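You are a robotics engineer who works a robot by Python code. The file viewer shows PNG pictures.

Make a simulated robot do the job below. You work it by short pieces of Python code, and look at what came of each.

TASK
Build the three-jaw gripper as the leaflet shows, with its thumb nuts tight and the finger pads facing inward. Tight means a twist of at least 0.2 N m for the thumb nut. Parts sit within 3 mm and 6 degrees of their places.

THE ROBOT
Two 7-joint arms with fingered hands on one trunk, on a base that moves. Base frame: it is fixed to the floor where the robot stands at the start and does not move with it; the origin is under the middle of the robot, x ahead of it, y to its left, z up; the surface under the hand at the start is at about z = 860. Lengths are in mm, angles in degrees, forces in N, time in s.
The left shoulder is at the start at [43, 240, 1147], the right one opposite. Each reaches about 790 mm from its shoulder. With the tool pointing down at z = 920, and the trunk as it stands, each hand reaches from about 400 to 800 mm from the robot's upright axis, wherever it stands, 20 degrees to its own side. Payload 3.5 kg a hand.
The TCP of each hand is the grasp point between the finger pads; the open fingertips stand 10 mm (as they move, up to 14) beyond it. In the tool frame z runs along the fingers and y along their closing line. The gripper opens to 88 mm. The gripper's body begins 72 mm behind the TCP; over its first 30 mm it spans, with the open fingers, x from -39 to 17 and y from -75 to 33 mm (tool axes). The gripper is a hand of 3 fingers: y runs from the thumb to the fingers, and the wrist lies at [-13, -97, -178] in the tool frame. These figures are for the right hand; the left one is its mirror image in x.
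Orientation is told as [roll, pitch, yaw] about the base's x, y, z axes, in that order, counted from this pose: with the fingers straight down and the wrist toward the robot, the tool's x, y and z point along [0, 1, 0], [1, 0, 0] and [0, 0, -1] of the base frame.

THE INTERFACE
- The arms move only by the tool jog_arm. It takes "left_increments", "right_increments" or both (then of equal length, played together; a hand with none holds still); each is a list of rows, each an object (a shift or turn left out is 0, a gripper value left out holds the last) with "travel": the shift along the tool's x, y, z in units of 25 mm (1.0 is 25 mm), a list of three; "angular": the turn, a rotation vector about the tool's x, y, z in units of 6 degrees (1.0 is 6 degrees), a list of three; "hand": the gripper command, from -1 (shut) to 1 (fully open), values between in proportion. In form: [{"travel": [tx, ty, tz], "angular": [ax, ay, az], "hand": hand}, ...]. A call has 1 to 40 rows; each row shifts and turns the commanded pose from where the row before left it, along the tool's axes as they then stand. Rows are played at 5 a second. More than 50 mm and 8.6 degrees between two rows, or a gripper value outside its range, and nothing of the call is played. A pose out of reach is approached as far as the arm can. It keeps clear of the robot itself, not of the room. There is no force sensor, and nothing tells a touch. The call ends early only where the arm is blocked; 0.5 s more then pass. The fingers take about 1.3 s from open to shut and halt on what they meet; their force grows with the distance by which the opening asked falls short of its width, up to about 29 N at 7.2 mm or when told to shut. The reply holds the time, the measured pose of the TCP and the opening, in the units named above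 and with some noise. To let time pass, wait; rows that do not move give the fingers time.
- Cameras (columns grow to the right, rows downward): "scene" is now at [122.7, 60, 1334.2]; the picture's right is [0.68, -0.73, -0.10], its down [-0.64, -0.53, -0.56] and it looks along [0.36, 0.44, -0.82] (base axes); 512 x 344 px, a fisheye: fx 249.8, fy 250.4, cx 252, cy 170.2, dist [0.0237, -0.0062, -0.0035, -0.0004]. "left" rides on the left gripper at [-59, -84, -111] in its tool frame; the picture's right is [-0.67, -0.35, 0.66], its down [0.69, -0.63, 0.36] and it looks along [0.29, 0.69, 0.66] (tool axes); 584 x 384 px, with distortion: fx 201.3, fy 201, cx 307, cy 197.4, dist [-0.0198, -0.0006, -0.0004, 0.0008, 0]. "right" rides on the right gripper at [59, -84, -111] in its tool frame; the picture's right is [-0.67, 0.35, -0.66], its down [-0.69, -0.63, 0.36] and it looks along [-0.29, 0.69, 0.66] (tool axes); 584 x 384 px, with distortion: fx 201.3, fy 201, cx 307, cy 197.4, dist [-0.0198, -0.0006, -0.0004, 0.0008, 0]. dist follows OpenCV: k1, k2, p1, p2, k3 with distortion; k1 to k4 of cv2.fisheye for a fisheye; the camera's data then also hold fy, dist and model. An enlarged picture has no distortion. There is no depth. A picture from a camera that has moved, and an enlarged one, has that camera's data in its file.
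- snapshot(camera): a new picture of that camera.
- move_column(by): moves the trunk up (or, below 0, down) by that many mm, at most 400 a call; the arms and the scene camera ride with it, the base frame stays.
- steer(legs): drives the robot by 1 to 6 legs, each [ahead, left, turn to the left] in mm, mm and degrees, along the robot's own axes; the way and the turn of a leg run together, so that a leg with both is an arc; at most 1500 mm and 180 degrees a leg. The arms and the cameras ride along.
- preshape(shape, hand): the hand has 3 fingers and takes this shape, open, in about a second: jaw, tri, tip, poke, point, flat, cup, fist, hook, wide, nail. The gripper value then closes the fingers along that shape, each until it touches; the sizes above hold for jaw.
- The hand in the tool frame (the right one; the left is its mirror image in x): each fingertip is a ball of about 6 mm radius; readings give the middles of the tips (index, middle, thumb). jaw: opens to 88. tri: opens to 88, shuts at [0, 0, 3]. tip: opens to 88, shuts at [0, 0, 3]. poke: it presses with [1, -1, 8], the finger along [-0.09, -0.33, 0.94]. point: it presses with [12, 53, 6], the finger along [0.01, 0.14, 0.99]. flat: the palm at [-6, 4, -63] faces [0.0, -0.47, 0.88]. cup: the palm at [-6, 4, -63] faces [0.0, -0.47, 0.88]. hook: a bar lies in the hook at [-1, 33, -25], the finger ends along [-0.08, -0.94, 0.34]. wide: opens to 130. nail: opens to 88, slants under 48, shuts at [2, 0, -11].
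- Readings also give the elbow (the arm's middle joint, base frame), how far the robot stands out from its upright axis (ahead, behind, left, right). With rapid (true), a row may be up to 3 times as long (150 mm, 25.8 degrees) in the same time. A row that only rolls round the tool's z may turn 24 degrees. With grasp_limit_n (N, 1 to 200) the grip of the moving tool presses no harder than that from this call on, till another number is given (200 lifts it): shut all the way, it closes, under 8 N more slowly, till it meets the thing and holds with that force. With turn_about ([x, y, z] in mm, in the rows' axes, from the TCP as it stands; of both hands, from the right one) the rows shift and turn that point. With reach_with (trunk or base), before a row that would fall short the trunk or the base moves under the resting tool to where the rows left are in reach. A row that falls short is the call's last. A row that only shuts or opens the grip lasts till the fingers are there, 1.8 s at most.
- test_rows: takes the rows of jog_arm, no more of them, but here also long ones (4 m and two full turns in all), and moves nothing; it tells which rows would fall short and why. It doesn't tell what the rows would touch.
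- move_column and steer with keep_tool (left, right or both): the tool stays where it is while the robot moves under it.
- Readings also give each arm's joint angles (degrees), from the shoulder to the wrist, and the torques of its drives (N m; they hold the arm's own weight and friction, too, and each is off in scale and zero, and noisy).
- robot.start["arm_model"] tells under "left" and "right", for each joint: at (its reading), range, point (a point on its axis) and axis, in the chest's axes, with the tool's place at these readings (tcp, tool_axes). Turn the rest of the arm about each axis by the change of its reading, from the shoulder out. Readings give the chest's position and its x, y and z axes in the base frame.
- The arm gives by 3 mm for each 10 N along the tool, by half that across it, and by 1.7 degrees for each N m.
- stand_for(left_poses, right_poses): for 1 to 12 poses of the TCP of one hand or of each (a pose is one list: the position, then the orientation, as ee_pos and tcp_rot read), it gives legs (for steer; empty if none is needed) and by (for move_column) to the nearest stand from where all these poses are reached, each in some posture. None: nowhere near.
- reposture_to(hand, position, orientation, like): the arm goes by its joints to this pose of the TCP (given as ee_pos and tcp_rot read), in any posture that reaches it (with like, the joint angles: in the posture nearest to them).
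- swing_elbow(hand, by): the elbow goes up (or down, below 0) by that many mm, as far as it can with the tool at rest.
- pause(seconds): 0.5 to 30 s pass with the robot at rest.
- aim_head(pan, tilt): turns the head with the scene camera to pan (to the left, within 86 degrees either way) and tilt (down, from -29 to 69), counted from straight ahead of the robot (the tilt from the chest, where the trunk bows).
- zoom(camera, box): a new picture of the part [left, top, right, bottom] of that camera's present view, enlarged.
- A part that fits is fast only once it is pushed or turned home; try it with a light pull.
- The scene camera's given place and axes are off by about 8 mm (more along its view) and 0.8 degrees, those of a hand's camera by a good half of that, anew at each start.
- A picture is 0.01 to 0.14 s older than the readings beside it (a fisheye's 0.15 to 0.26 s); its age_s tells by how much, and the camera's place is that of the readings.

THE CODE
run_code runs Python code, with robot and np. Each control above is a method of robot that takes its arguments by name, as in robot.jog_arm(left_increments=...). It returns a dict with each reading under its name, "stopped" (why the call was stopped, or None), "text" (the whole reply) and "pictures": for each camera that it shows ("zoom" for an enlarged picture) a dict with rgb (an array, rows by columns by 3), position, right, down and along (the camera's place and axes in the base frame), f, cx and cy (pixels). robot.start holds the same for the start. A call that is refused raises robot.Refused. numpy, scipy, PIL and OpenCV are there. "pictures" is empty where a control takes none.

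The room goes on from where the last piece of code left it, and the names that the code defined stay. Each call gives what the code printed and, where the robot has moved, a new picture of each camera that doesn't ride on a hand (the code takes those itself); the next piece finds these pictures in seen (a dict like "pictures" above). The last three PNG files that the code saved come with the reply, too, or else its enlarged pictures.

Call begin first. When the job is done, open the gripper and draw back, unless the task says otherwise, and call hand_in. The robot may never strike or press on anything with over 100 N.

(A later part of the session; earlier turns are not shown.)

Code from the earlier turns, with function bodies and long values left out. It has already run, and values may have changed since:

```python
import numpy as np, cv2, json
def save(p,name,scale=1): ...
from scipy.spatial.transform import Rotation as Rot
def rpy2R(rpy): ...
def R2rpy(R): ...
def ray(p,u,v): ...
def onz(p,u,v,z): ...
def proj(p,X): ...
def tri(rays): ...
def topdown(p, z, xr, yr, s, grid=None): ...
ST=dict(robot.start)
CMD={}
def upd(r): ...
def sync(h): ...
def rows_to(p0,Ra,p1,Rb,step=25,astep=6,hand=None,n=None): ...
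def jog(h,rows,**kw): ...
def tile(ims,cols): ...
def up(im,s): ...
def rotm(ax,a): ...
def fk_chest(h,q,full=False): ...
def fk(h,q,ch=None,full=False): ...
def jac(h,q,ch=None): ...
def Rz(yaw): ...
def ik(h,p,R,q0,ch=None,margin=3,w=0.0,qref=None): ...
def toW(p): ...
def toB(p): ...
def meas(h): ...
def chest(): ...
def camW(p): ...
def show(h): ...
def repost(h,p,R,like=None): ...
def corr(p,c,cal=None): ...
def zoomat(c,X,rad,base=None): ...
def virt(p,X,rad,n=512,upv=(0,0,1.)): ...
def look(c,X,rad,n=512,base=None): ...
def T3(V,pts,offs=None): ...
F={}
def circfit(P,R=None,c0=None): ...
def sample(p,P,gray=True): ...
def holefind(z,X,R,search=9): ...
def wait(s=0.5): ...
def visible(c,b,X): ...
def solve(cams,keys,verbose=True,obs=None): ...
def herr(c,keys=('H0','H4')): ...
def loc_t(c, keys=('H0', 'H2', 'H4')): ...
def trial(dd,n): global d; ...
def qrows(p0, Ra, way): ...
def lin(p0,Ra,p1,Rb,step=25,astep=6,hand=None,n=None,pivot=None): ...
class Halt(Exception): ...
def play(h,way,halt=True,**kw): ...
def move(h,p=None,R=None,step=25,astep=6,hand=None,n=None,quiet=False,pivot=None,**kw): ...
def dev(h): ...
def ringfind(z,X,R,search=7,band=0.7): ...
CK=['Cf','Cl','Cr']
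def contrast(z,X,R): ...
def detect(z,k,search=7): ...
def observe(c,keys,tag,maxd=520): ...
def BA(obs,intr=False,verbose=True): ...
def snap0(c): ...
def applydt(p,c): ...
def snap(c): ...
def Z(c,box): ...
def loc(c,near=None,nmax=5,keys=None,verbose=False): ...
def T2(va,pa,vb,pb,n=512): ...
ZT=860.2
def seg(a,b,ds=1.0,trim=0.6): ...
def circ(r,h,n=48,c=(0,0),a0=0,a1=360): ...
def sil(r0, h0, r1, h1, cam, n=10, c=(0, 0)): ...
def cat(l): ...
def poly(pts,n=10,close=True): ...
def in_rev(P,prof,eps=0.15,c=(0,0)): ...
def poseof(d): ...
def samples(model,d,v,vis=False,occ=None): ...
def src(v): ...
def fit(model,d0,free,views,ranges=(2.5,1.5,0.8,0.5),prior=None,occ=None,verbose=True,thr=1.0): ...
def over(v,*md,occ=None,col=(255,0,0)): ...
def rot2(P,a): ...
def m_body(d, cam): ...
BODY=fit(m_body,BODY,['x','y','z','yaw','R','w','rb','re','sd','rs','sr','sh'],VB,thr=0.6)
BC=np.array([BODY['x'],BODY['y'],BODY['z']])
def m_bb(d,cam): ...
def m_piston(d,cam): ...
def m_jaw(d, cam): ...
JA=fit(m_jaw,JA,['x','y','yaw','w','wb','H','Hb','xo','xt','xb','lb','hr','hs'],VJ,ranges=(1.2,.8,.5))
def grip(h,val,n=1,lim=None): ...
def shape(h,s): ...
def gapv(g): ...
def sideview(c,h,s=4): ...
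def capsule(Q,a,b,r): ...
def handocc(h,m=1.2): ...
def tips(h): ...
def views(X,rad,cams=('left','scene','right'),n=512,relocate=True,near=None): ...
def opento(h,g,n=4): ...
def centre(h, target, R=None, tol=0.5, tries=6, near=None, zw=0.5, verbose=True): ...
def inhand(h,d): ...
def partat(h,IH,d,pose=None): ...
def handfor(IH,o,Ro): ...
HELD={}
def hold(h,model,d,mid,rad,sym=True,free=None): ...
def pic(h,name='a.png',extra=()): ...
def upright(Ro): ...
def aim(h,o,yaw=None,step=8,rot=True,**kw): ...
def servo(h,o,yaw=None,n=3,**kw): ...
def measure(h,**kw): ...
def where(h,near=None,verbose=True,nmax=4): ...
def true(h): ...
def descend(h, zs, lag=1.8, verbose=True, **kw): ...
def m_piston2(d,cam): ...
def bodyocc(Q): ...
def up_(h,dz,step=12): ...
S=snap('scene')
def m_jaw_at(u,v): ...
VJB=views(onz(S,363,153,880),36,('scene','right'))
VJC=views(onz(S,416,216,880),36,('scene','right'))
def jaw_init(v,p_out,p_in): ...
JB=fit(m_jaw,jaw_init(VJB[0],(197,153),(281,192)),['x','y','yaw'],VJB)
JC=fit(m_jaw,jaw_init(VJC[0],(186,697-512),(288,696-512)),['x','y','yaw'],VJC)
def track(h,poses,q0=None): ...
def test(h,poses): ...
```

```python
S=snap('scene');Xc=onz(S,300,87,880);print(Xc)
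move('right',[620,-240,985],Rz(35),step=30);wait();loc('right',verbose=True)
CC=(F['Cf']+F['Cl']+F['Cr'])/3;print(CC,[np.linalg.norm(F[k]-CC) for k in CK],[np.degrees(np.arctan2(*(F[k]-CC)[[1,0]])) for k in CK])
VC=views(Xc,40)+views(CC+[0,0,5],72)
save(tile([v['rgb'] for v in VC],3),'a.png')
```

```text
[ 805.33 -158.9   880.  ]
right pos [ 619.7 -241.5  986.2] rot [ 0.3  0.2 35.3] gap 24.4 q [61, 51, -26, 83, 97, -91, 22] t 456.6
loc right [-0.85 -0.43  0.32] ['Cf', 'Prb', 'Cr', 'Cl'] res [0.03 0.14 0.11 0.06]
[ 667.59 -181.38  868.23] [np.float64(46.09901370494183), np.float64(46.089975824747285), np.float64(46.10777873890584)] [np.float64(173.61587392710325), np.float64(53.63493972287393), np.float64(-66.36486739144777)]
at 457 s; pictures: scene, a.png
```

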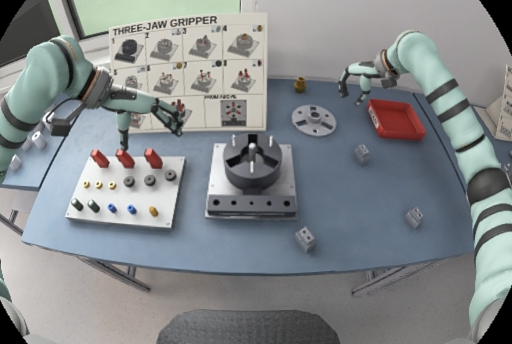

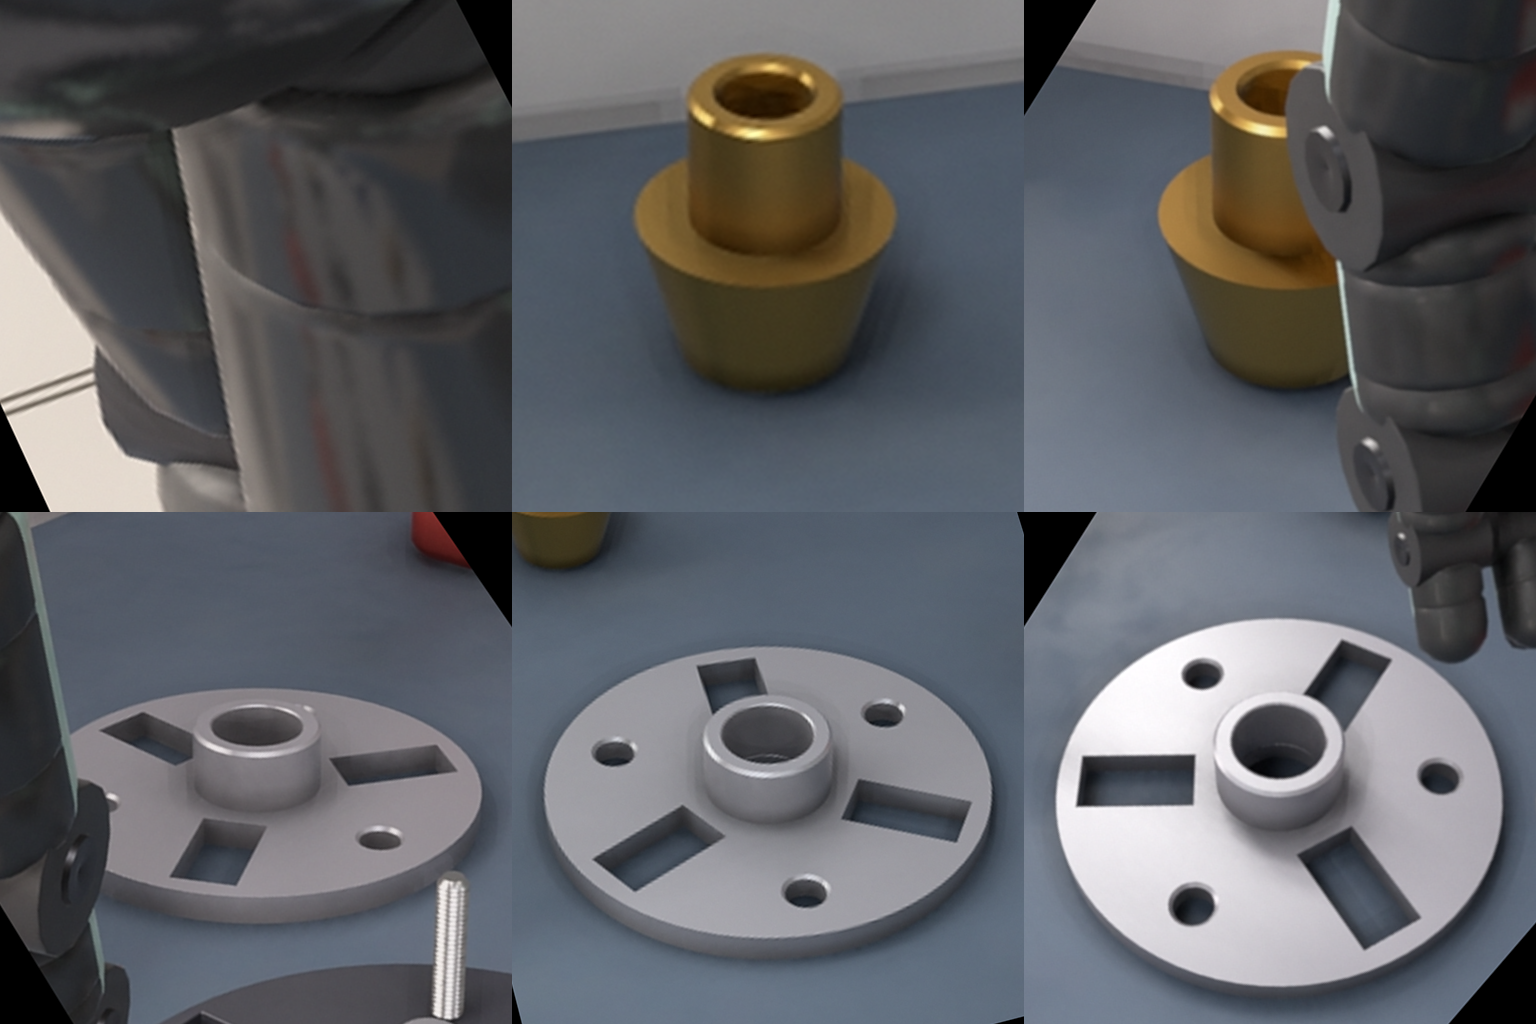

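```python
def m_cover(d,cam):
    R,T,rb,Hb,ri=d['R'],d['T'],d['rb'],d['Hb'],d['ri'];w=d['w']/2
    E=[circ(R,T,72),circ(R,0,72),circ(rb,Hb-1.3,24),circ(rb-1.3,Hb,24),circ(ri,Hb,24),sil(rb,T+1,rb,Hb-2,cam,6)]
    for k in range(3):
        p,t=poly([(d['w0'],w,T),(d['w1'],w,T),(d['w1'],-w,T),(d['w0'],-w,T)],10);E.append((rot2(p,120*k),rot2(t,120*k)))
        E.append(circ(d['hr'],T,16,rot2(np.array([46.1,0,0]),60+120*k)[:2]))
    return cat(E),lambda Q:in_rev(Q,[(R,0.1,R,T-0.1),(rb,T,rb,Hb-1.3),(rb,Hb-1.3,rb-1.3,Hb-.1)])
COV=dict(x=CC[0],y=CC[1],z=ZT,yaw=-6.37,R=63,T=8,rb=17.5,Hb=26,ri=12.7,w=17,w0=24,w1=57,hr=6.7)
print(T2(VC[4],(768,731),VC[5],(1279,741)),[T2(VC[4],a,VC[5],b_)[0]-CC for a,b_ in [((594,859),(1077,807)),((683,806),(1195,754))]])
COV=fit(m_cover,COV,['x','y','yaw','R','T','rb','Hb','ri','w','w0','w1','hr'],VC[3:],occ=handocc('right'))
def m_cone(d,cam):
    r0,r1,H,rn,L,ri=d['r0'],d['r1'],d['H'],d['rn'],d['L'],d['ri']
    E=[circ(r1,H,48),circ(r0,0,36),sil(r0,0,r1,H,cam,16),sil(rn,H+1,rn,L-2,cam,14),circ(rn,L-1.3,24),circ(rn-1.3,L,24),circ(ri,L,20)]
    return cat(E),lambda Q:in_rev(Q,[(r0,0.1,r1,H-.1),(rn,H,rn,L-1.3),(rn,L-1.3,rn-1.3,L-.1)])
move('right',[660,-230,985],Rz(10),step=30);wait();loc('right',verbose=True)
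VK=[VC[1],VC[2],look('right',Xc,40)]
top=T2(VC[1],(764,89),VC[2],(1287,86));print(top)
CON=dict(x=805,y=-158.5,z=ZT,r0=14,r1=20.3,H=26,rn=12,L=52,ri=7.8)
X=onz(VC[1],765-512,215,ZT+26);CON.update(x=X[0],y=X[1]);print(X)
CON=fit(m_cone,CON,['x','y','r0','r1','H','rn','L','ri'],[VK[0],VK[2]],ranges=(4,2.5,1.5,.8,.5),occ=handocc('right'),thr=0.7)
save(tile([over(v,(m_cone,CON)) for v in VK]+[over(v,(m_cover,COV)) for v in VC[3:]],3),'a.png')
```

```text
(array([ 666.93, -181.47,  886.73]), 0.27) [array([-24.8 ,  53.29,   0.61]), array([-1.82, 25.81, -0.19])]
{'x': 667.11, 'y': -181.29, 'yaw': -6.35, 'R': 63.08, 'T': 8.41, 'rb': 18.03, 'Hb': 26.3, 'ri': 12.61, 'w': 17.7, 'w0': 24.21, 'w1': 56.87, 'hr': 6.11} inliers [(248, 332), (252, 341), (293, 342)]
right pos [ 659.4 -229.   982.7] rot [ 0.2 -0.2 10.2] gap 24.4 q [66, 46, -32, 79, 79, -91, 50] t 458.7
loc right [-0.6   0.07 -0.17] ['Cf', 'Cr', 'Cl'] res [0.02 0.03 0.04]
(array([ 808.54, -159.09,  908.96]), 0.2)
[ 807.46 -159.01  886.2 ]
{'x': 809.43, 'y': -159.4, 'r0': 13.23, 'r1': 20.38, 'H': 25.46, 'rn': 11.94, 'L': 47.92, 'ri': 7.97} inliers [(152, 179), (135, 177)]
at 459 s; pictures: scene, a.png
```

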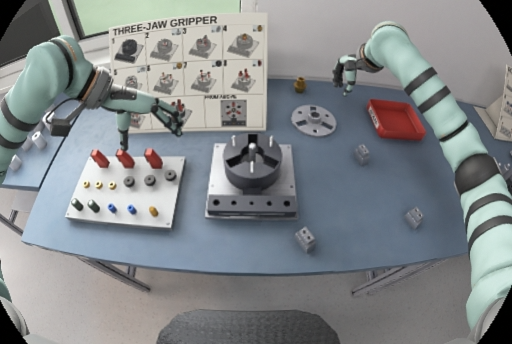

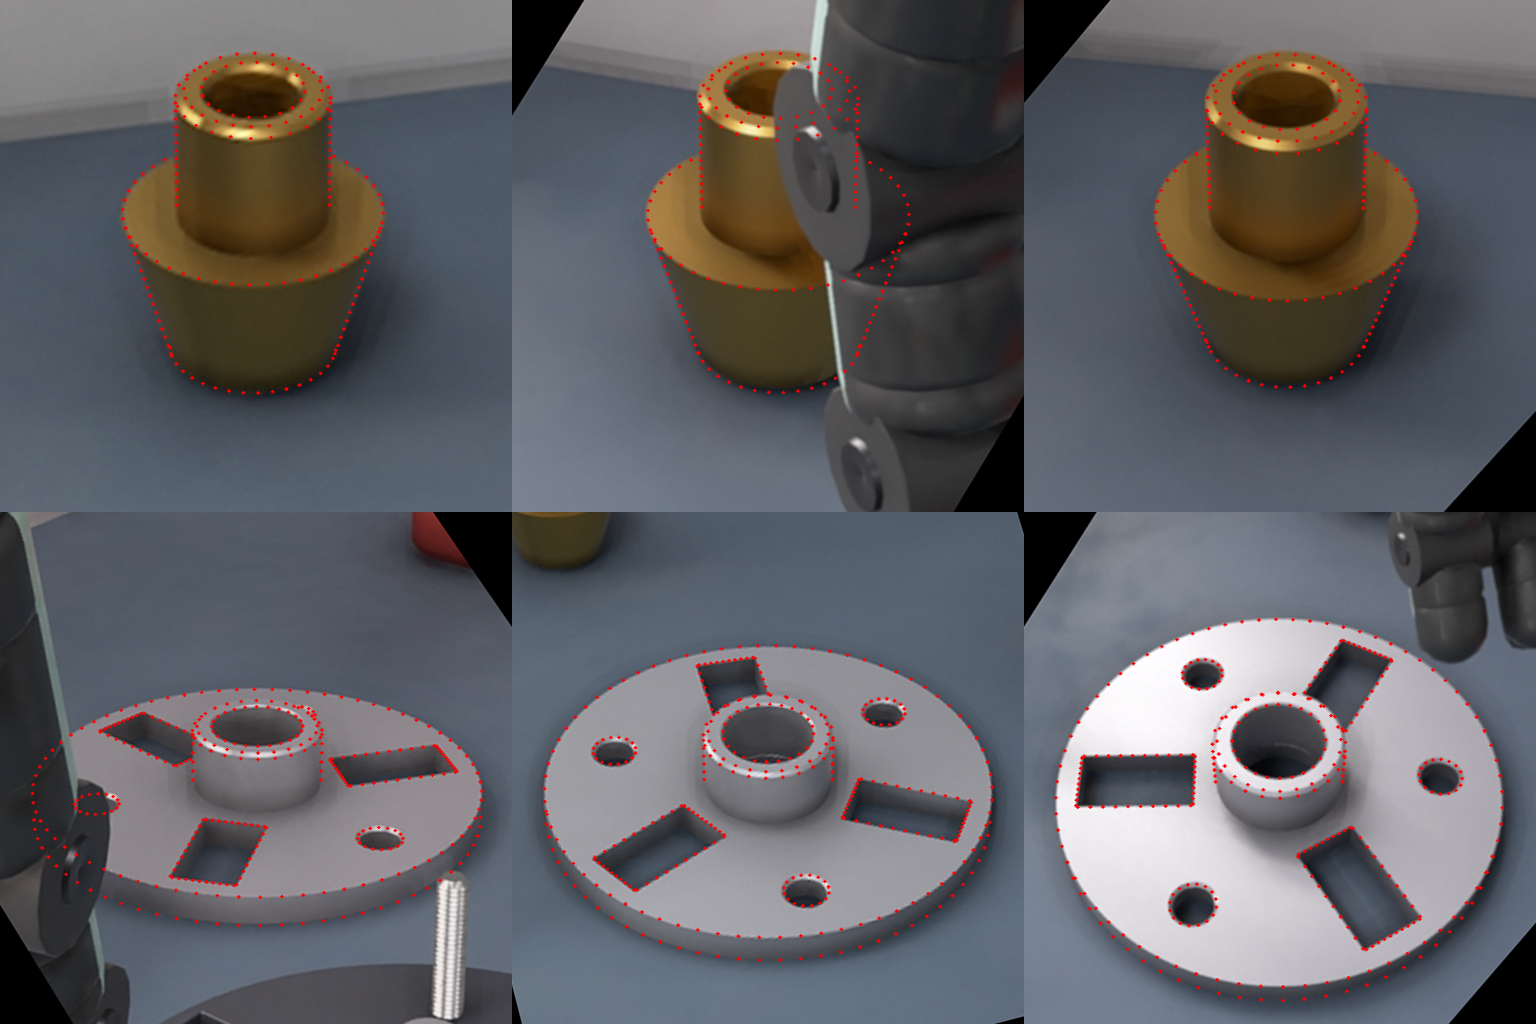

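```python
TIPZ=2.8
def pick(h,model,d,gl,R,gap,lim,mid,rad,sym=True,toff=(0,0,0),above=60,lift=14,cams=('left','scene','right'),tol=0.6,refit=None):
    o,Ro=poseof(d);G=o+Ro@np.array(gl,float);pg=G-R@(np.array(toff,float)+[0,0,TIPZ])
    grip(h,gapv(gap))
    move(h,pg+[0,0,above],R,step=30,astep=7,quiet=True)
    move(h,pg+[0,0,18],step=15,quiet=True);p,_=where(h,G,False);e=[p-CMD[h][0]]
    if refit:
        V=views(o+Ro@np.array(mid,float),rad,cams,near=o)
        d=fit(model,d,refit,V,occ=handocc(h));o,Ro=poseof(d);G=o+Ro@np.array(gl,float);pg=G-R@(np.array(toff,float)+[0,0,TIPZ])
    move(h,pg+[0,0,8]-e[0]*0.6,step=6,quiet=True);p,_=where(h,G,False);e.append(p-CMD[h][0])
    for i in range(4):
        t=pg-np.sum(e,0)/(len(e)+0.3)
        if i: t=t+[0,0,0.4*(-1)**i]
        move(h,t,step=4,quiet=True);p,_=where(h,G,False);e.append(p-CMD[h][0])
        if np.linalg.norm((p-pg)*[1,1,.5])<tol: break
    print('grasp err',p-pg,'tries',i+1,'bias',np.mean(e,0))
    grip(h,-1,lim=lim);wait();loc(h,G,nmax=4);print('gap',ST[h+'_finger_gap'],'tips',ST[h+'_fingertips'])
    hold(h,model,dict(d,rx=d.get('rx',0),ry=d.get('ry',0),yaw=d.get('yaw',0)),mid,rad,sym)
    if lift:
        move(h,CMD[h][0]+[0,0,lift],step=4,quiet=True)
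        return measure(h,cams=cams)
dj=pick('right',m_jaw,JB,[2,0,30],Rz(JB['yaw']+90),28,10,[-3,0,18],36,sym=False,above=80)
pic('right')
```

```text
grasp err [0.61 0.06 0.51] tries 4 bias [ 0.74 -1.82 -0.36]
gap 10.2 tips [[7.0, 10.9, 2.4], [-8.0, 11.0, 3.5], [0.0, -13.4, 3.1]]
part [ 537.08 -283.87  874.19] tilt -0.0 -1.8 yaw 17.2 inh [ 1.73 -0.61 33.67] hand-cmd [ 0.15 -1.85  0.78] [(71, 108), (97, 127), (122, 133)] gap 9.9
at 474 s; pictures: scene, a.png
```

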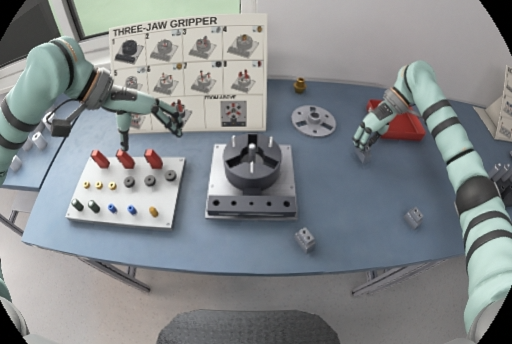

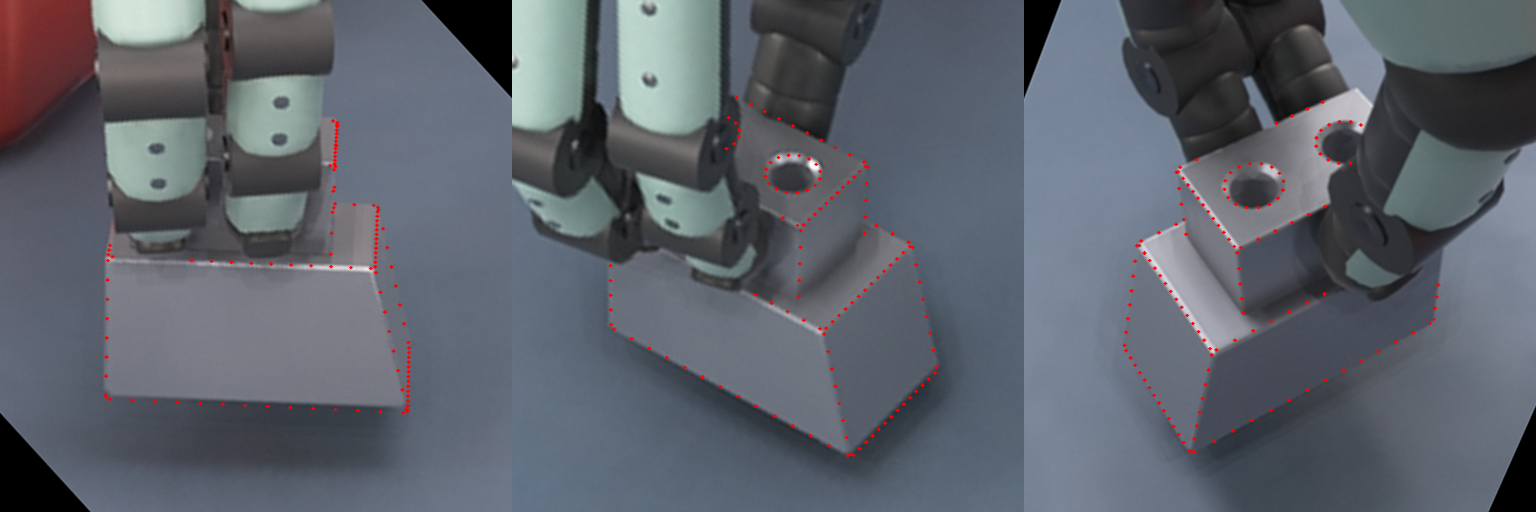

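```python
def slot(k,r,z):
    a=BODY['yaw']+120*k;return np.array([BC[0]+r*np.cos(np.radians(a)),BC[1]+r*np.sin(np.radians(a)),z]),(a+180)%360-180
def carry(h,o,yaw=None,zsafe=968,step=20):
    H=HELD[h];cur=CMD[h][0]+CMD[h][1]@H['IH'][0]
    if cur[2]<zsafe: up_(h,zsafe-cur[2],step=step)
    H['bias']=[];Rc=CMD[h][1]@H['IH'][1]
    Ro=upright(Rc) if yaw is None else Rot.from_euler('z',yaw,degrees=True).as_matrix()
    p,R=handfor(H['IH'],[o[0],o[1],zsafe],Ro);move(h,p,R,step=step,astep=6,quiet=True)
    d=measure(h,ranges=(4,2.5,1.5,.8,.5));H['bias']=[H['e']];return d
o,a=slot(0,40.2,927)
carry('right',o,a)
servo('right',o+[0,0,10],a,n=1);servo('right',o,a,n=2,occ=[bodyocc])
pic('right')
```

```text
part [536.66  -9.39 968.1 ] tilt -0.3 -0.6 yaw -1.1 inh [ 1.11 -0.71 34.  ] hand-cmd [-1.15 -0.12  0.41] [(89, 134), (120, 146), (118, 132)] gap 9.8
part [538.99  -9.3  936.09] tilt 0.6 -1.2 yaw -1.7 inh [ 0.09 -0.6  34.11] hand-cmd [ 0.08 -0.56 -0.52] [(72, 133), (122, 143), (118, 131)] gap 10.2
off [ 1.68 -0.17 -0.91] bias [-0.53 -0.34 -0.05]
part [538.11  -9.14 926.61] tilt 0.2 -0.5 yaw -1.4 inh [-0.02 -0.54 34.1 ] hand-cmd [ 0.22 -0.33 -0.47] [(97, 133), (116, 142), (114, 131)] gap 10.2
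part [538.23  -9.54 926.94] tilt 0.1 -0.1 yaw -1.4 inh [-0.1  -0.47 34.18] hand-cmd [ 0.66 -0.85 -0.18] [(93, 133), (115, 143), (115, 131)] gap 10.2
off [ 0.92 -0.41 -0.06] bias [-0.05 -0.46 -0.19]
at 484 s; pictures: scene, a.png
```

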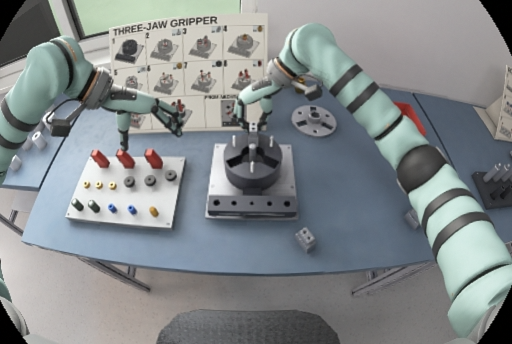

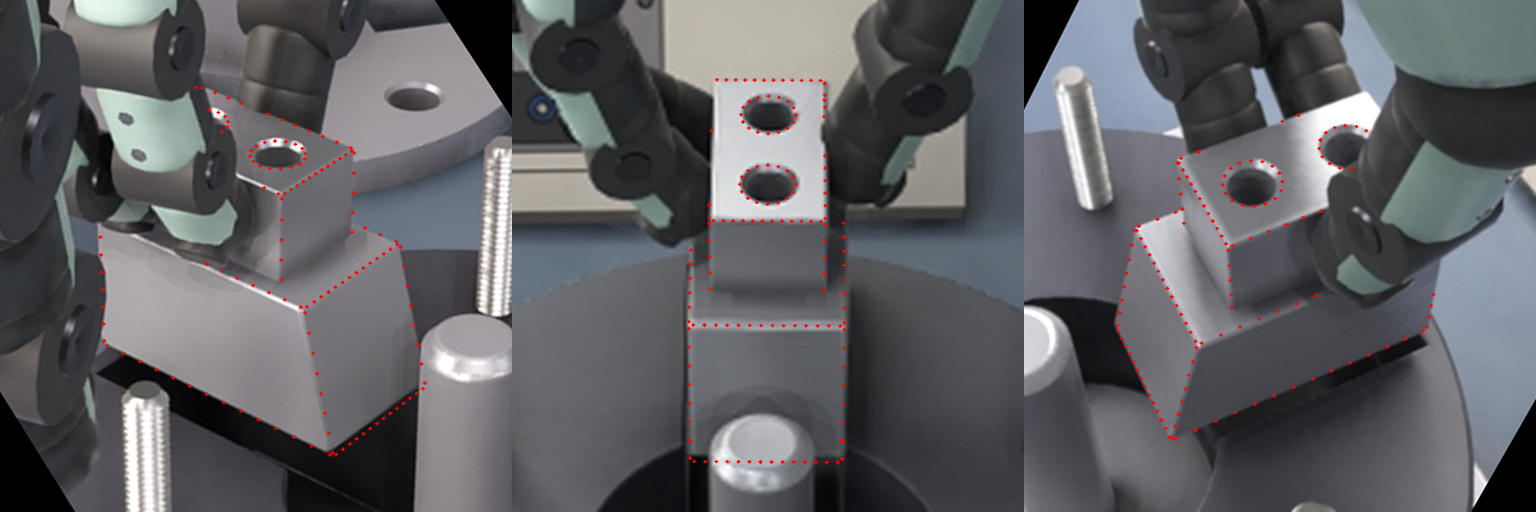

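```python
H=HELD['right'];H['bias']=H['bias'][-2:]*2
aim('right',o-[0,0,2.5],a);measure('right',occ=[bodyocc])
ok=descend('right',[922.5,920.5,918,914,909,904,901,899.5],occ=[bodyocc])
print(ok,o);pic('right');print(tips('right'))
```

```text
part [537.64  -9.62 924.92] tilt 0.2 -0.3 yaw -1.4 inh [-0.15 -0.5  34.09] hand-cmd [ 0.55 -1.01  0.09] [(98, 133), (115, 143), (112, 131)] gap 10.2
z 922.5 part [537.67  -9.93 922.79] tilt 0.1 -0.2 yaw -1.5 inh [-0.16 -0.61 34.05] hand-cmd [ 0.58 -1.28 -0.09] [(90, 132), (127, 143), (116, 131)] gap 10.2
z 920.5 part [537.54 -10.81 921.91] tilt -1.3 -0.0 yaw 1.6 inh [-0.18 -1.39 33.54] hand-cmd [ 0.36 -1.31  0.55] [(90, 130), (121, 151), (118, 137)] gap 11.5
z 918 part [537.54 -10.87 921.8 ] tilt -2.9 -0.2 yaw 1.4 inh [ 0.12 -2.34 32.5 ] hand-cmd [ 0.5  -0.47  1.9 ] [(98, 132), (119, 148), (111, 133)] gap 11.7
LAG 3.8
False [537.31  -9.13 927.  ]
[[532.39   2.3  952.01]
 [547.18   1.77 951.32]
 [539.96 -22.37 952.17]]
at 488 s; pictures: scene, a.png
```

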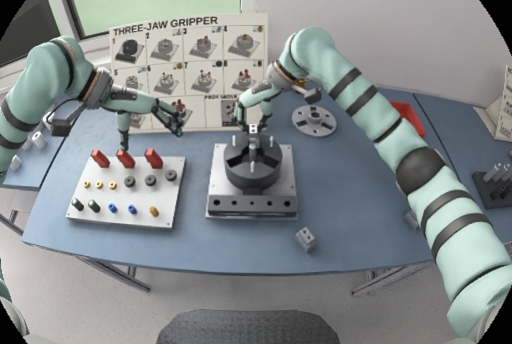

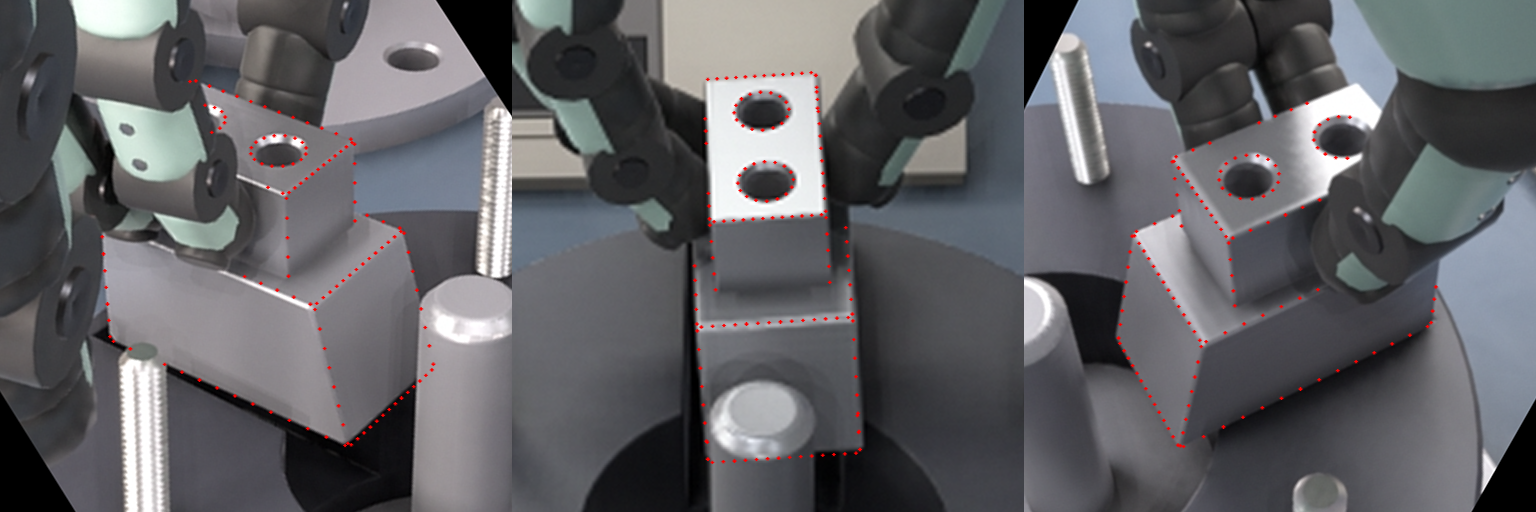

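```python
def guide(h,o,zs,gain=0.6,lag=1.3,tol=None,tries=5,maxc=1.2,**kw):
    # go down through zs; at each step shift sideways by part of the measured error
    H=HELD[h];o=np.array(o,float)
    b=np.mean(H['bias'][-3:],0)[2] if H['bias'] else 0
    z0=(CMD[h][1]@H['IH'][0])[2]+b
    for z in zs:
        for t in range(tries if tol else 1):
            e=o[:2]-poseof(H['d'])[0][:2];c=np.clip(gain*e,-maxc,maxc)
            p=CMD[h][0].copy();p[:2]+=c;p[2]=z-z0;move(h,p,step=2.5,quiet=True)
            d=measure(h,verbose=False,**kw);e=poseof(d)[0]-[o[0],o[1],z]
            print('z %.1f err'%z,e,'tilt %.1f %.1f yaw %.1f'%(d['rx'],d['ry'],d['yaw']),'inh',H['IH'][0],'h-c',H['e'],[round(a/max(b_,1),2) for a,b_ in d['_inl']])
            if tol is None or np.linalg.norm(e[:2])<tol: break
        if e[2]>lag: print('LAG');return False
    return True
up_('right',8,step=3);measure('right',occ=[bodyocc])
servo('right',o,a,n=2,occ=[bodyocc])
guide('right',o,[925,923.2],tol=0.45,occ=[bodyocc])
ok=guide('right',o,[920.8,918.5],occ=[bodyocc])
if ok: ok=guide('right',slot(0,40.7,0)[0],[914,909,904,901,899.5],gain=0.3,occ=[bodyocc])
pic('right')
```

```text
part [537.05 -10.54 927.2 ] tilt -0.7 0.2 yaw 0.3 inh [ 0.26 -1.16 33.77] hand-cmd [ 0.29 -1.37  0.52] [(78, 130), (114, 142), (118, 132)] gap 11.6
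part [537.3  -10.29 927.84] tilt -0.4 0.4 yaw -1.1 inh [ 0.23 -1.16 33.78] hand-cmd [ 0.53 -1.6   0.57] [(82, 132), (107, 143), (119, 131)] gap 11.6
part [538.11 -10.15 927.67] tilt 0.0 -0.0 yaw -1.3 inh [ 0.32 -1.29 33.72] hand-cmd [ 1.29 -1.59  0.46] [(84, 132), (118, 142), (121, 132)] gap 11.3
off [ 0.8  -1.02  0.67] bias [ 0.6  -0.92 -0.04]
z 925.0 err [-0.01  0.17 -0.23] tilt 1.4 -0.3 yaw -2.8 inh [ 0.3  -0.68 33.93] h-c [ 0.96 -1.6   0.2 ] [0.61, 0.83, 0.89]
z 923.2 err [0.1  0.09 0.6 ] tilt 1.4 -0.4 yaw -2.9 inh [ 0.37 -0.66 34.01] h-c [ 1.07 -1.5   1.13] [0.67, 0.81, 0.89]
z 920.8 err [-0.    0.19  0.81] tilt 1.2 -0.6 yaw -2.7 inh [ 0.18 -0.8  33.82] h-c [ 0.86 -1.27  0.96] [0.69, 0.86, 0.83]
z 918.5 err [-0.74  0.29  0.76] tilt 1.7 -0.4 yaw -1.6 inh [ 0.21 -0.3  33.89] h-c [ 0.14 -1.51  0.88] [0.67, 0.73, 0.82]
z 914.0 err [-0.83  0.64 -0.05] tilt 2.4 -0.8 yaw -1.2 inh [-0.   -0.11 33.87] h-c [-0.05 -1.25  0.2 ] [0.71, 0.83, 0.77]
z 909.0 err [ 0.52  0.3  -0.44] tilt 1.1 -0.9 yaw -1.2 inh [-0.12 -0.59 33.78] h-c [ 0.98 -0.97 -0.22] [0.67, 0.71, 0.72]
z 904.0 err [1.03 0.71 0.39] tilt 1.8 -1.5 yaw -0.9 inh [-0.51 -0.33 34.14] h-c [ 1.21 -0.72  0.99] [0.76, 0.78, 0.73]
z 901.0 err [0.83 0.66 0.17] tilt 1.8 -2.6 yaw -1.0 inh [-0.89 -0.45 33.82] h-c [ 0.9  -0.45  0.47] [0.75, 0.75, 0.83]
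z 899.5 err [-0.46  0.31  1.07] tilt 0.8 -1.2 yaw -1.2 inh [-0.21 -0.98 33.83] h-c [ 0.5  -0.11  1.35] [0.75, 0.77, 0.82]
at 502 s; pictures: scene, a.png
```

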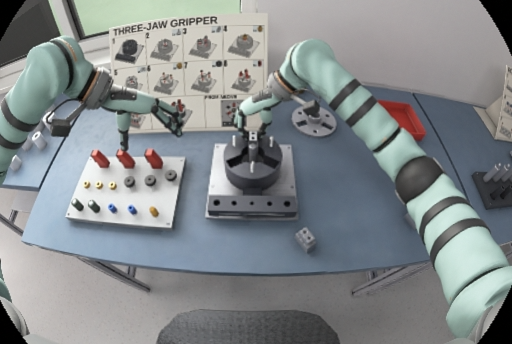

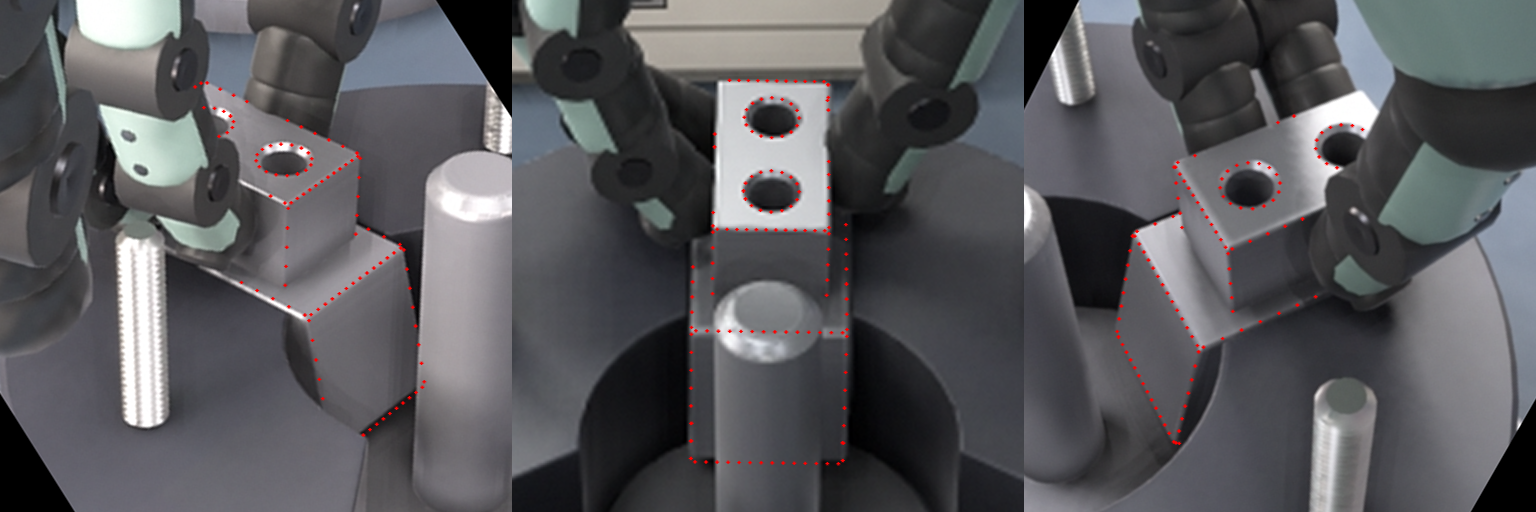

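```python
def release(h,g,dz=60,step=10):
    opento(h,g,n=3);wait();up_(h,dz,step=step)
def rodocc(Q): return (np.hypot(Q[...,0]-BC[0],Q[...,1]-BC[1])<7.5)&(Q[...,2]<948.5)
def check(model,d,free,mid,rad,cams=('left','scene','right'),occ=(),**kw):
    wait();o,R=poseof(d);V=views(o+R@np.array(mid,float),rad,cams,near=o)
    oc=list(occ)+[handocc('right'),handocc('left')]
    d=fit(model,d,free,V,occ=oc,**kw);return d,[over(v,(model,d),occ=oc) for v in V]
def polar(d): 
    v=poseof(d)[0]-BC;return 'r %.2f ang %.2f z %.2f'%(np.hypot(v[0],v[1]),np.degrees(np.arctan2(v[1],v[0]))-BODY['yaw'],d['z'])
release('right',23,70)
J0,ims=check(m_jaw,HELD['right']['d'],['x','y','z','yaw','rx','ry'],[-3,0,22],36,occ=[bodyocc,rodocc]);print(polar(J0))
move('right',[420,-330,1000],Rz(10),step=30,astep=7)
dj=pick('right',m_jaw,JC,[2,0,30],Rz(JC['yaw']-90),28,10,[-3,0,18],36,sym=False,above=80,cams=('scene','right'))
H=HELD['right'];save(tile(ims+[over(v,(H['model'],H['d']),occ=H['oc']) for v in H['V']],3),'a.png');show('right')
```

```text
{'x': 537.04, 'y': -9.51, 'z': 899.99, 'yaw': -1.95, 'rx': -0.86, 'ry': -0.06} inliers [(114, 147), (151, 176), (137, 165)]
r 39.94 ang -0.55 z 899.99
right pos [ 419.4 -333.4 1002.1] rot [ 0.  0. 10.] gap 20.7 q [12, 86, 7, 131, 96, -83, 60] t 508.6
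grasp err [-0.8  -0.58 -0.1 ] tries 4 bias [-0.07 -1.71  0.44]
gap 9.4 tips [[7.7, 12.4, 3.1], [-7.5, 11.5, 3.8], [0.9, -12.0, 2.7]]
part [ 360.14 -374.92  874.92] tilt 1.7 -2.5 yaw 28.0 inh [ 0.16  0.11 31.63] hand-cmd [ 1.35 -2.9   0.36] [(85, 150), (104, 121)] gap 9.7
right pos [ 358.8 -372.2  905.3] rot [ -0.1   0.  -61.3] gap 9.7 q [31, 87, -35, 142, 94, -130, 169] t 523.2
at 523 s; pictures: scene, a.png
```

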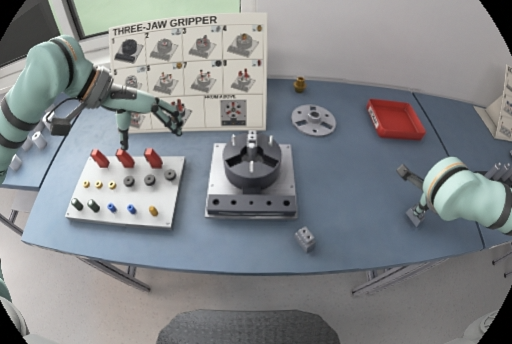

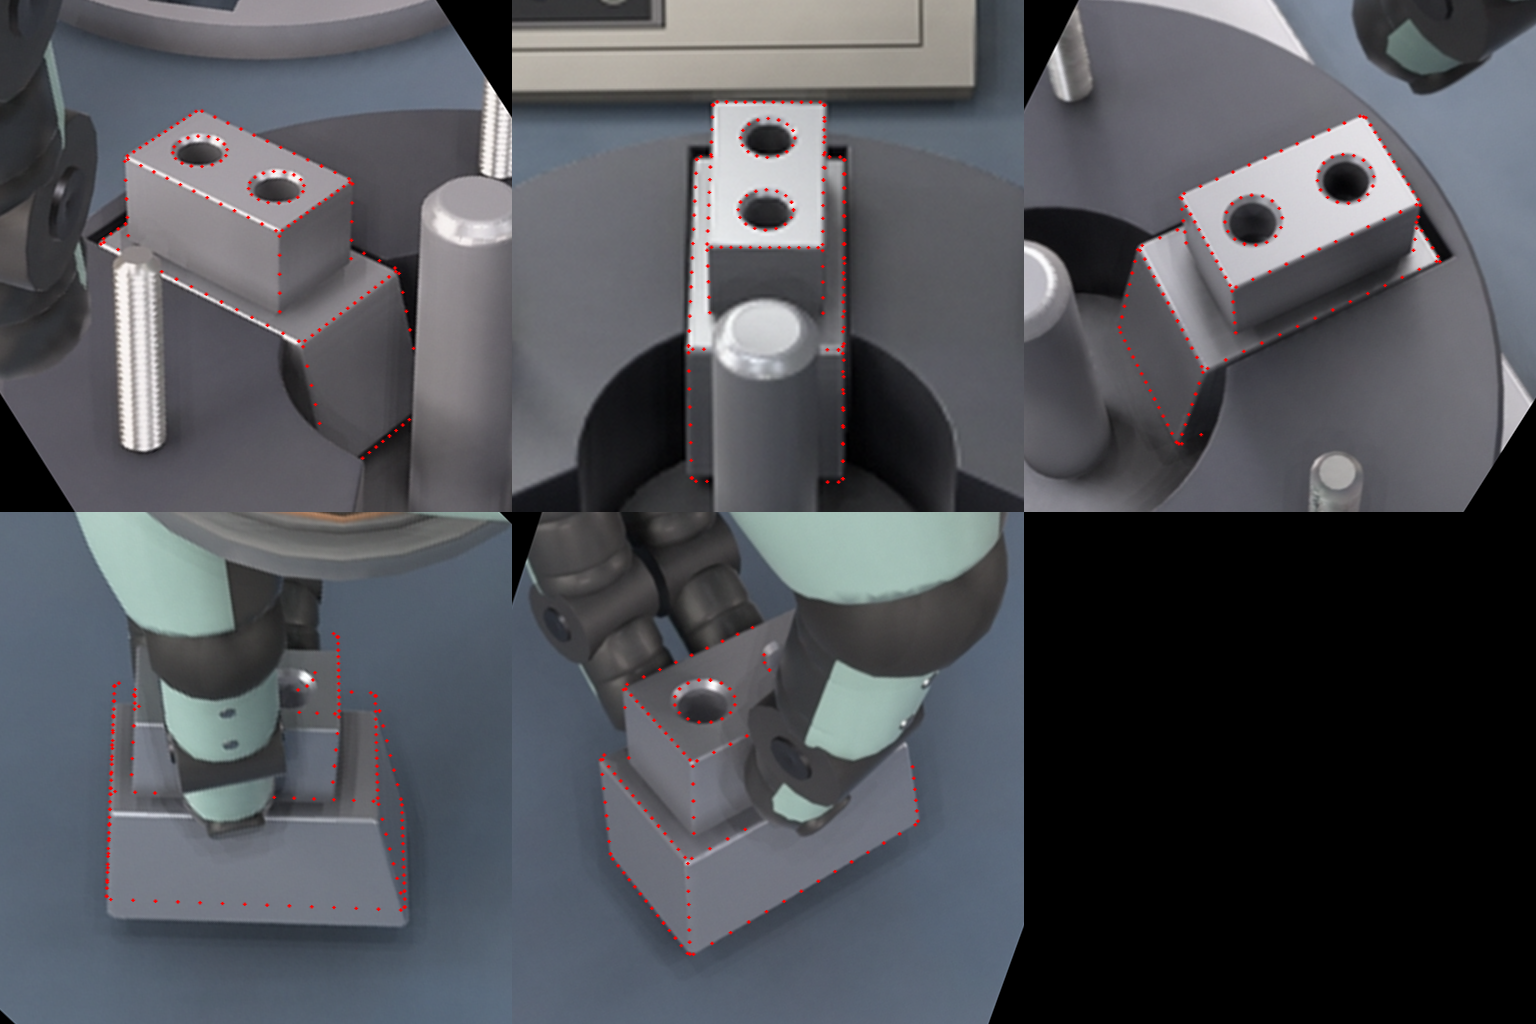

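```python
shape('left','tri');grip('left',gapv(26))
move('left',[470,190,1010],Rz(-55))
o,a=slot(1,40.3,927)
up_('right',90,step=15)
move('right',[440,-220,1010],Rz(10),step=25)
carry('right',o,a)
def jawocc(ds):
    def oc(Q):
        m=np.zeros(Q.shape[:-1],bool)
        for d in ds:
            o_,R_=poseof(d);m|=m_jaw(d,None)[1]((Q-o_)@R_)
        return m
    return oc
OC=[bodyocc,rodocc,jawocc([J0])]
servo('right',o+[0,0,10],a,n=1,occ=OC);servo('right',o,a,n=2,occ=OC)
pic('right')
```

```text
left pos [ 470.8  187.4 1010.8] rot [ -0.2   0.1 -54.9] gap 23.2 q [54, 66, -27, 117, 112, -88, 26] t 527.5
right pos [ 440.  -217.8 1008.4] rot [-0.1  0.5 10.2] gap 10.0 q [42, 52, -10, 134, 102, -133, 93] t 531.9
part [478.75  26.48 966.8 ] tilt -0.1 -0.5 yaw 118.1 inh [-0.25  0.58 32.74] hand-cmd [ 0.36 -0.37 -0.11] [(100, 137), (92, 124), (101, 120)] gap 9.4
part [477.31  26.21 936.99] tilt 0.0 0.9 yaw 119.4 inh [-0.24  0.03 32.42] hand-cmd [ 0.42 -0.88 -0.34] [(103, 137), (90, 123), (102, 123)] gap 9.9
off [-0.38 -0.79 -0.01] bias [ 0.39 -0.62 -0.22]
part [477.48  26.62 926.03] tilt -0.1 0.3 yaw 118.9 inh [-0.17 -0.02 32.37] hand-cmd [ 0.25 -0.77 -1.14] [(102, 137), (88, 120), (102, 123)] gap 9.9
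part [477.42  26.58 926.3 ] tilt 0.0 -0.0 yaw 118.8 inh [-0.16  0.01 32.44] hand-cmd [-0.09 -0.95 -1.1 ] [(105, 137), (79, 119), (102, 124)] gap 9.9
off [-0.27 -0.42 -0.7 ] bias [ 0.23 -0.74 -0.67]
at 540 s; pictures: scene, a.png
```

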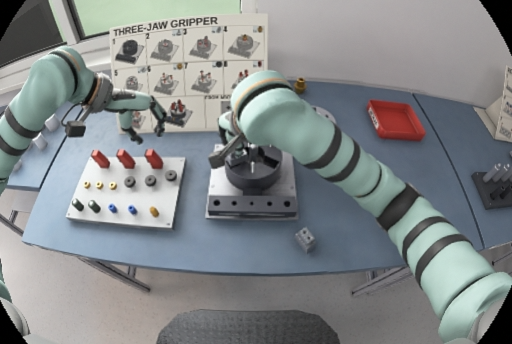

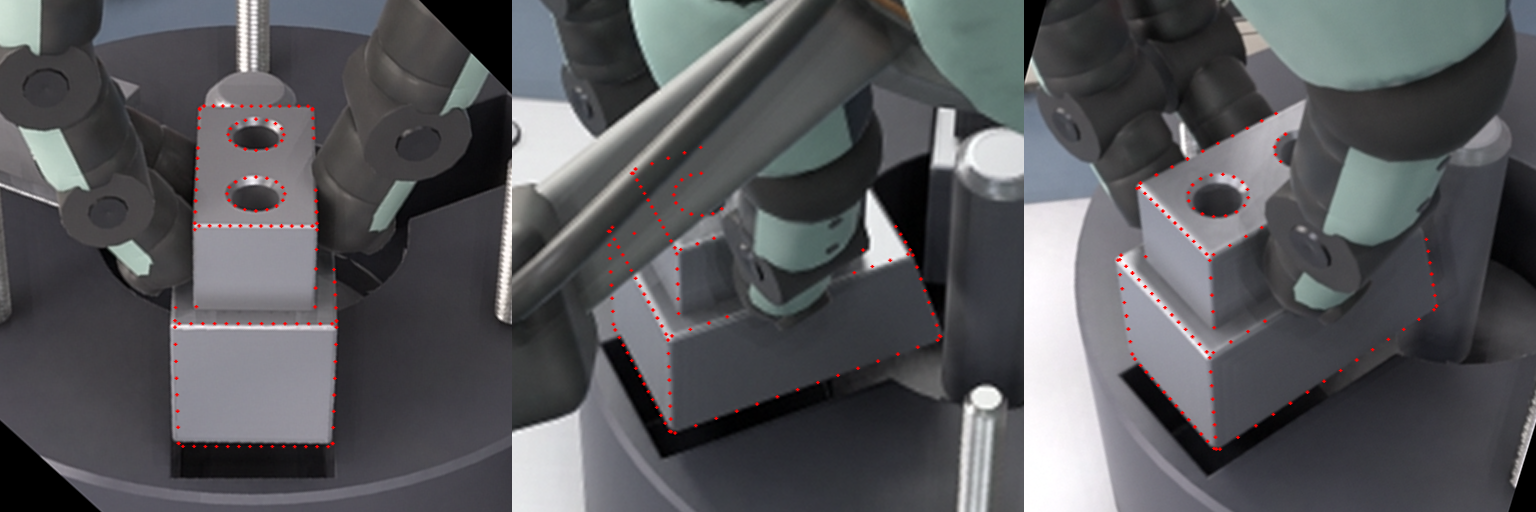

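```python
guide('right',o,[924.5,923.2],tol=0.4,occ=OC)
ok=guide('right',o,[920.8,918.5],occ=OC)
if ok: ok=guide('right',slot(1,40.8,0)[0],[914,909,904,901,899.5],gain=0.3,occ=OC)
pic('right')
```

```text
z 924.5 err [-0.77  0.61  0.25] tilt -0.0 0.0 yaw 118.9 inh [-0.18  0.03 32.51] h-c [-0.77 -0.11 -0.58] [0.8, 0.65, 0.85]
z 924.5 err [-0.25 -0.05  0.88] tilt -0.2 -0.1 yaw 118.9 inh [-0.24  0.01 32.47] h-c [-0.69 -0.38  0.07] [0.74, 0.67, 0.84]
z 923.2 err [ 0.37 -0.61  0.21] tilt -0.1 -0.1 yaw 118.9 inh [-0.16  0.07 32.54] h-c [-0.23 -1.04 -0.52] [0.81, 0.68, 0.84]
z 923.2 err [ 0.43 -0.67  0.19] tilt -0.1 -0.2 yaw 118.8 inh [-0.19  0.11 32.51] h-c [-0.02 -1.44 -0.65] [0.83, 0.72, 0.82]
z 923.2 err [0.7  0.35 0.87] tilt 0.0 -0.1 yaw 119.0 inh [-0.22  0.08 32.53] h-c [ 0.48 -0.81  0.06] [0.75, 0.64, 0.76]
z 923.2 err [-0.27 -0.32  0.56] tilt 0.6 2.3 yaw 124.3 inh [ 0.11 -0.71 32.52] h-c [ 0.82 -1.15 -0.21] [0.77, 0.65, 0.81]
z 923.2 err [-0.15  0.14  0.55] tilt 0.7 1.5 yaw 121.4 inh [ 0.47 -0.34 32.49] h-c [ 0.67 -1.35 -0.24] [0.82, 0.58, 0.79]
z 920.8 err [-0.8   0.24  0.51] tilt 0.7 1.7 yaw 120.8 inh [ 0.66 -0.49 32.57] h-c [ 0.18 -1.26 -0.29] [0.77, 0.63, 0.81]
z 918.5 err [-0.57  0.17  0.97] tilt 0.1 1.8 yaw 120.3 inh [ 0.59 -0.74 32.44] h-c [ 0.12 -1.03  0.03] [0.9, 0.66, 0.83]
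z 914.0 err [-0.2  -0.37  1.14] tilt 0.2 2.1 yaw 119.9 inh [ 0.73 -0.96 32.46] h-c [ 0.46 -1.24  0.34] [0.88, 0.56, 0.82]
z 909.0 err [-0.25 -0.7   1.16] tilt 0.1 2.6 yaw 119.0 inh [ 0.99 -1.35 32.35] h-c [ 0.82 -1.73  0.27] [0.85, 0.66, 0.73]
z 904.0 err [-1.    0.26  1.23] tilt -0.1 1.7 yaw 118.5 inh [ 0.81 -1.59 32.16] h-c [ 0.11 -0.72  0.16] [0.85, 0.65, 0.72]
z 901.0 err [-0.81  0.11  0.45] tilt 0.2 1.5 yaw 118.1 inh [ 0.85 -1.44 32.29] h-c [-0.13 -0.84 -0.5 ] [0.78, 0.65, 0.62]
z 899.5 err [-0.39 -0.32  0.83] tilt -0.3 1.0 yaw 117.8 inh [ 0.28 -1.24 32.33] h-c [-0.5  -0.88 -0.13] [0.84, 0.57, 0.66]
at 555 s; pictures: scene, a.png
```

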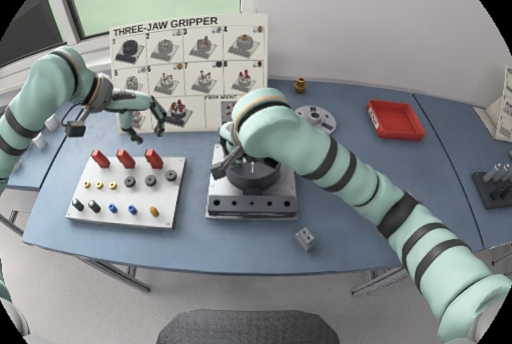

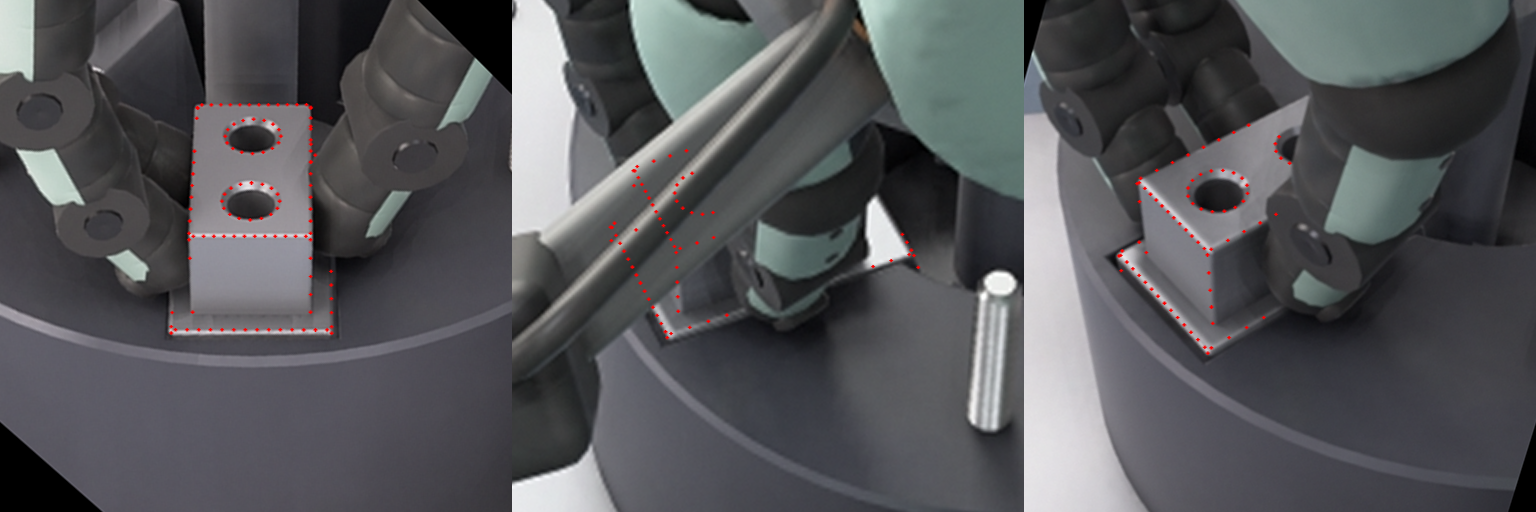

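```python
release('right',23,75)
d1=HELD['right']['d']
move('right',[430,-110,1020],Rz(70),step=25,quiet=True)
J1,ims=check(m_jaw,d1,['x','y','z','yaw','rx','ry'],[-3,0,22],36,occ=OC);print(polar(J1))
OC=[bodyocc,rodocc,jawocc([J0,J1])]
dj=pick('right',m_jaw,JA,[2,0,30],Rz(JA['yaw']+90),28,14,[-3,0,18],36,sym=False,above=90)
H=HELD['right'];save(tile(ims+[over(v,(H['model'],H['d']),occ=H['oc']) for v in H['V']],3),'a.png');show('right')
```

```text
{'x': 477.7, 'y': 27.6, 'z': 899.99, 'yaw': 119.11, 'rx': 0.36, 'ry': 0.13} inliers [(102, 142), (117, 147), (135, 156)]
r 40.83 ang 119.57 z 899.99
grasp err [-0.18  0.07  0.21] tries 1 bias [ 0.65 -2.14 -0.95]
gap 12.1 tips [[7.0, 10.0, 3.3], [-8.1, 10.0, 2.7], [0.3, -13.4, 1.6]]
part [ 326.95 -108.28  875.7 ] tilt 0.5 -3.4 yaw 29.0 inh [ 0.45 -1.41 33.06] hand-cmd [ 0.78 -0.85  0.84] [(85, 109), (76, 102), (118, 130)] gap 12.1
right pos [ 326.4 -104.9  909.3] rot [  0.1  -0.2 121.3] gap 12.1 q [36, 32, -21, 123, 138, -136, 2] t 573.0
at 573 s; pictures: scene, a.png
```

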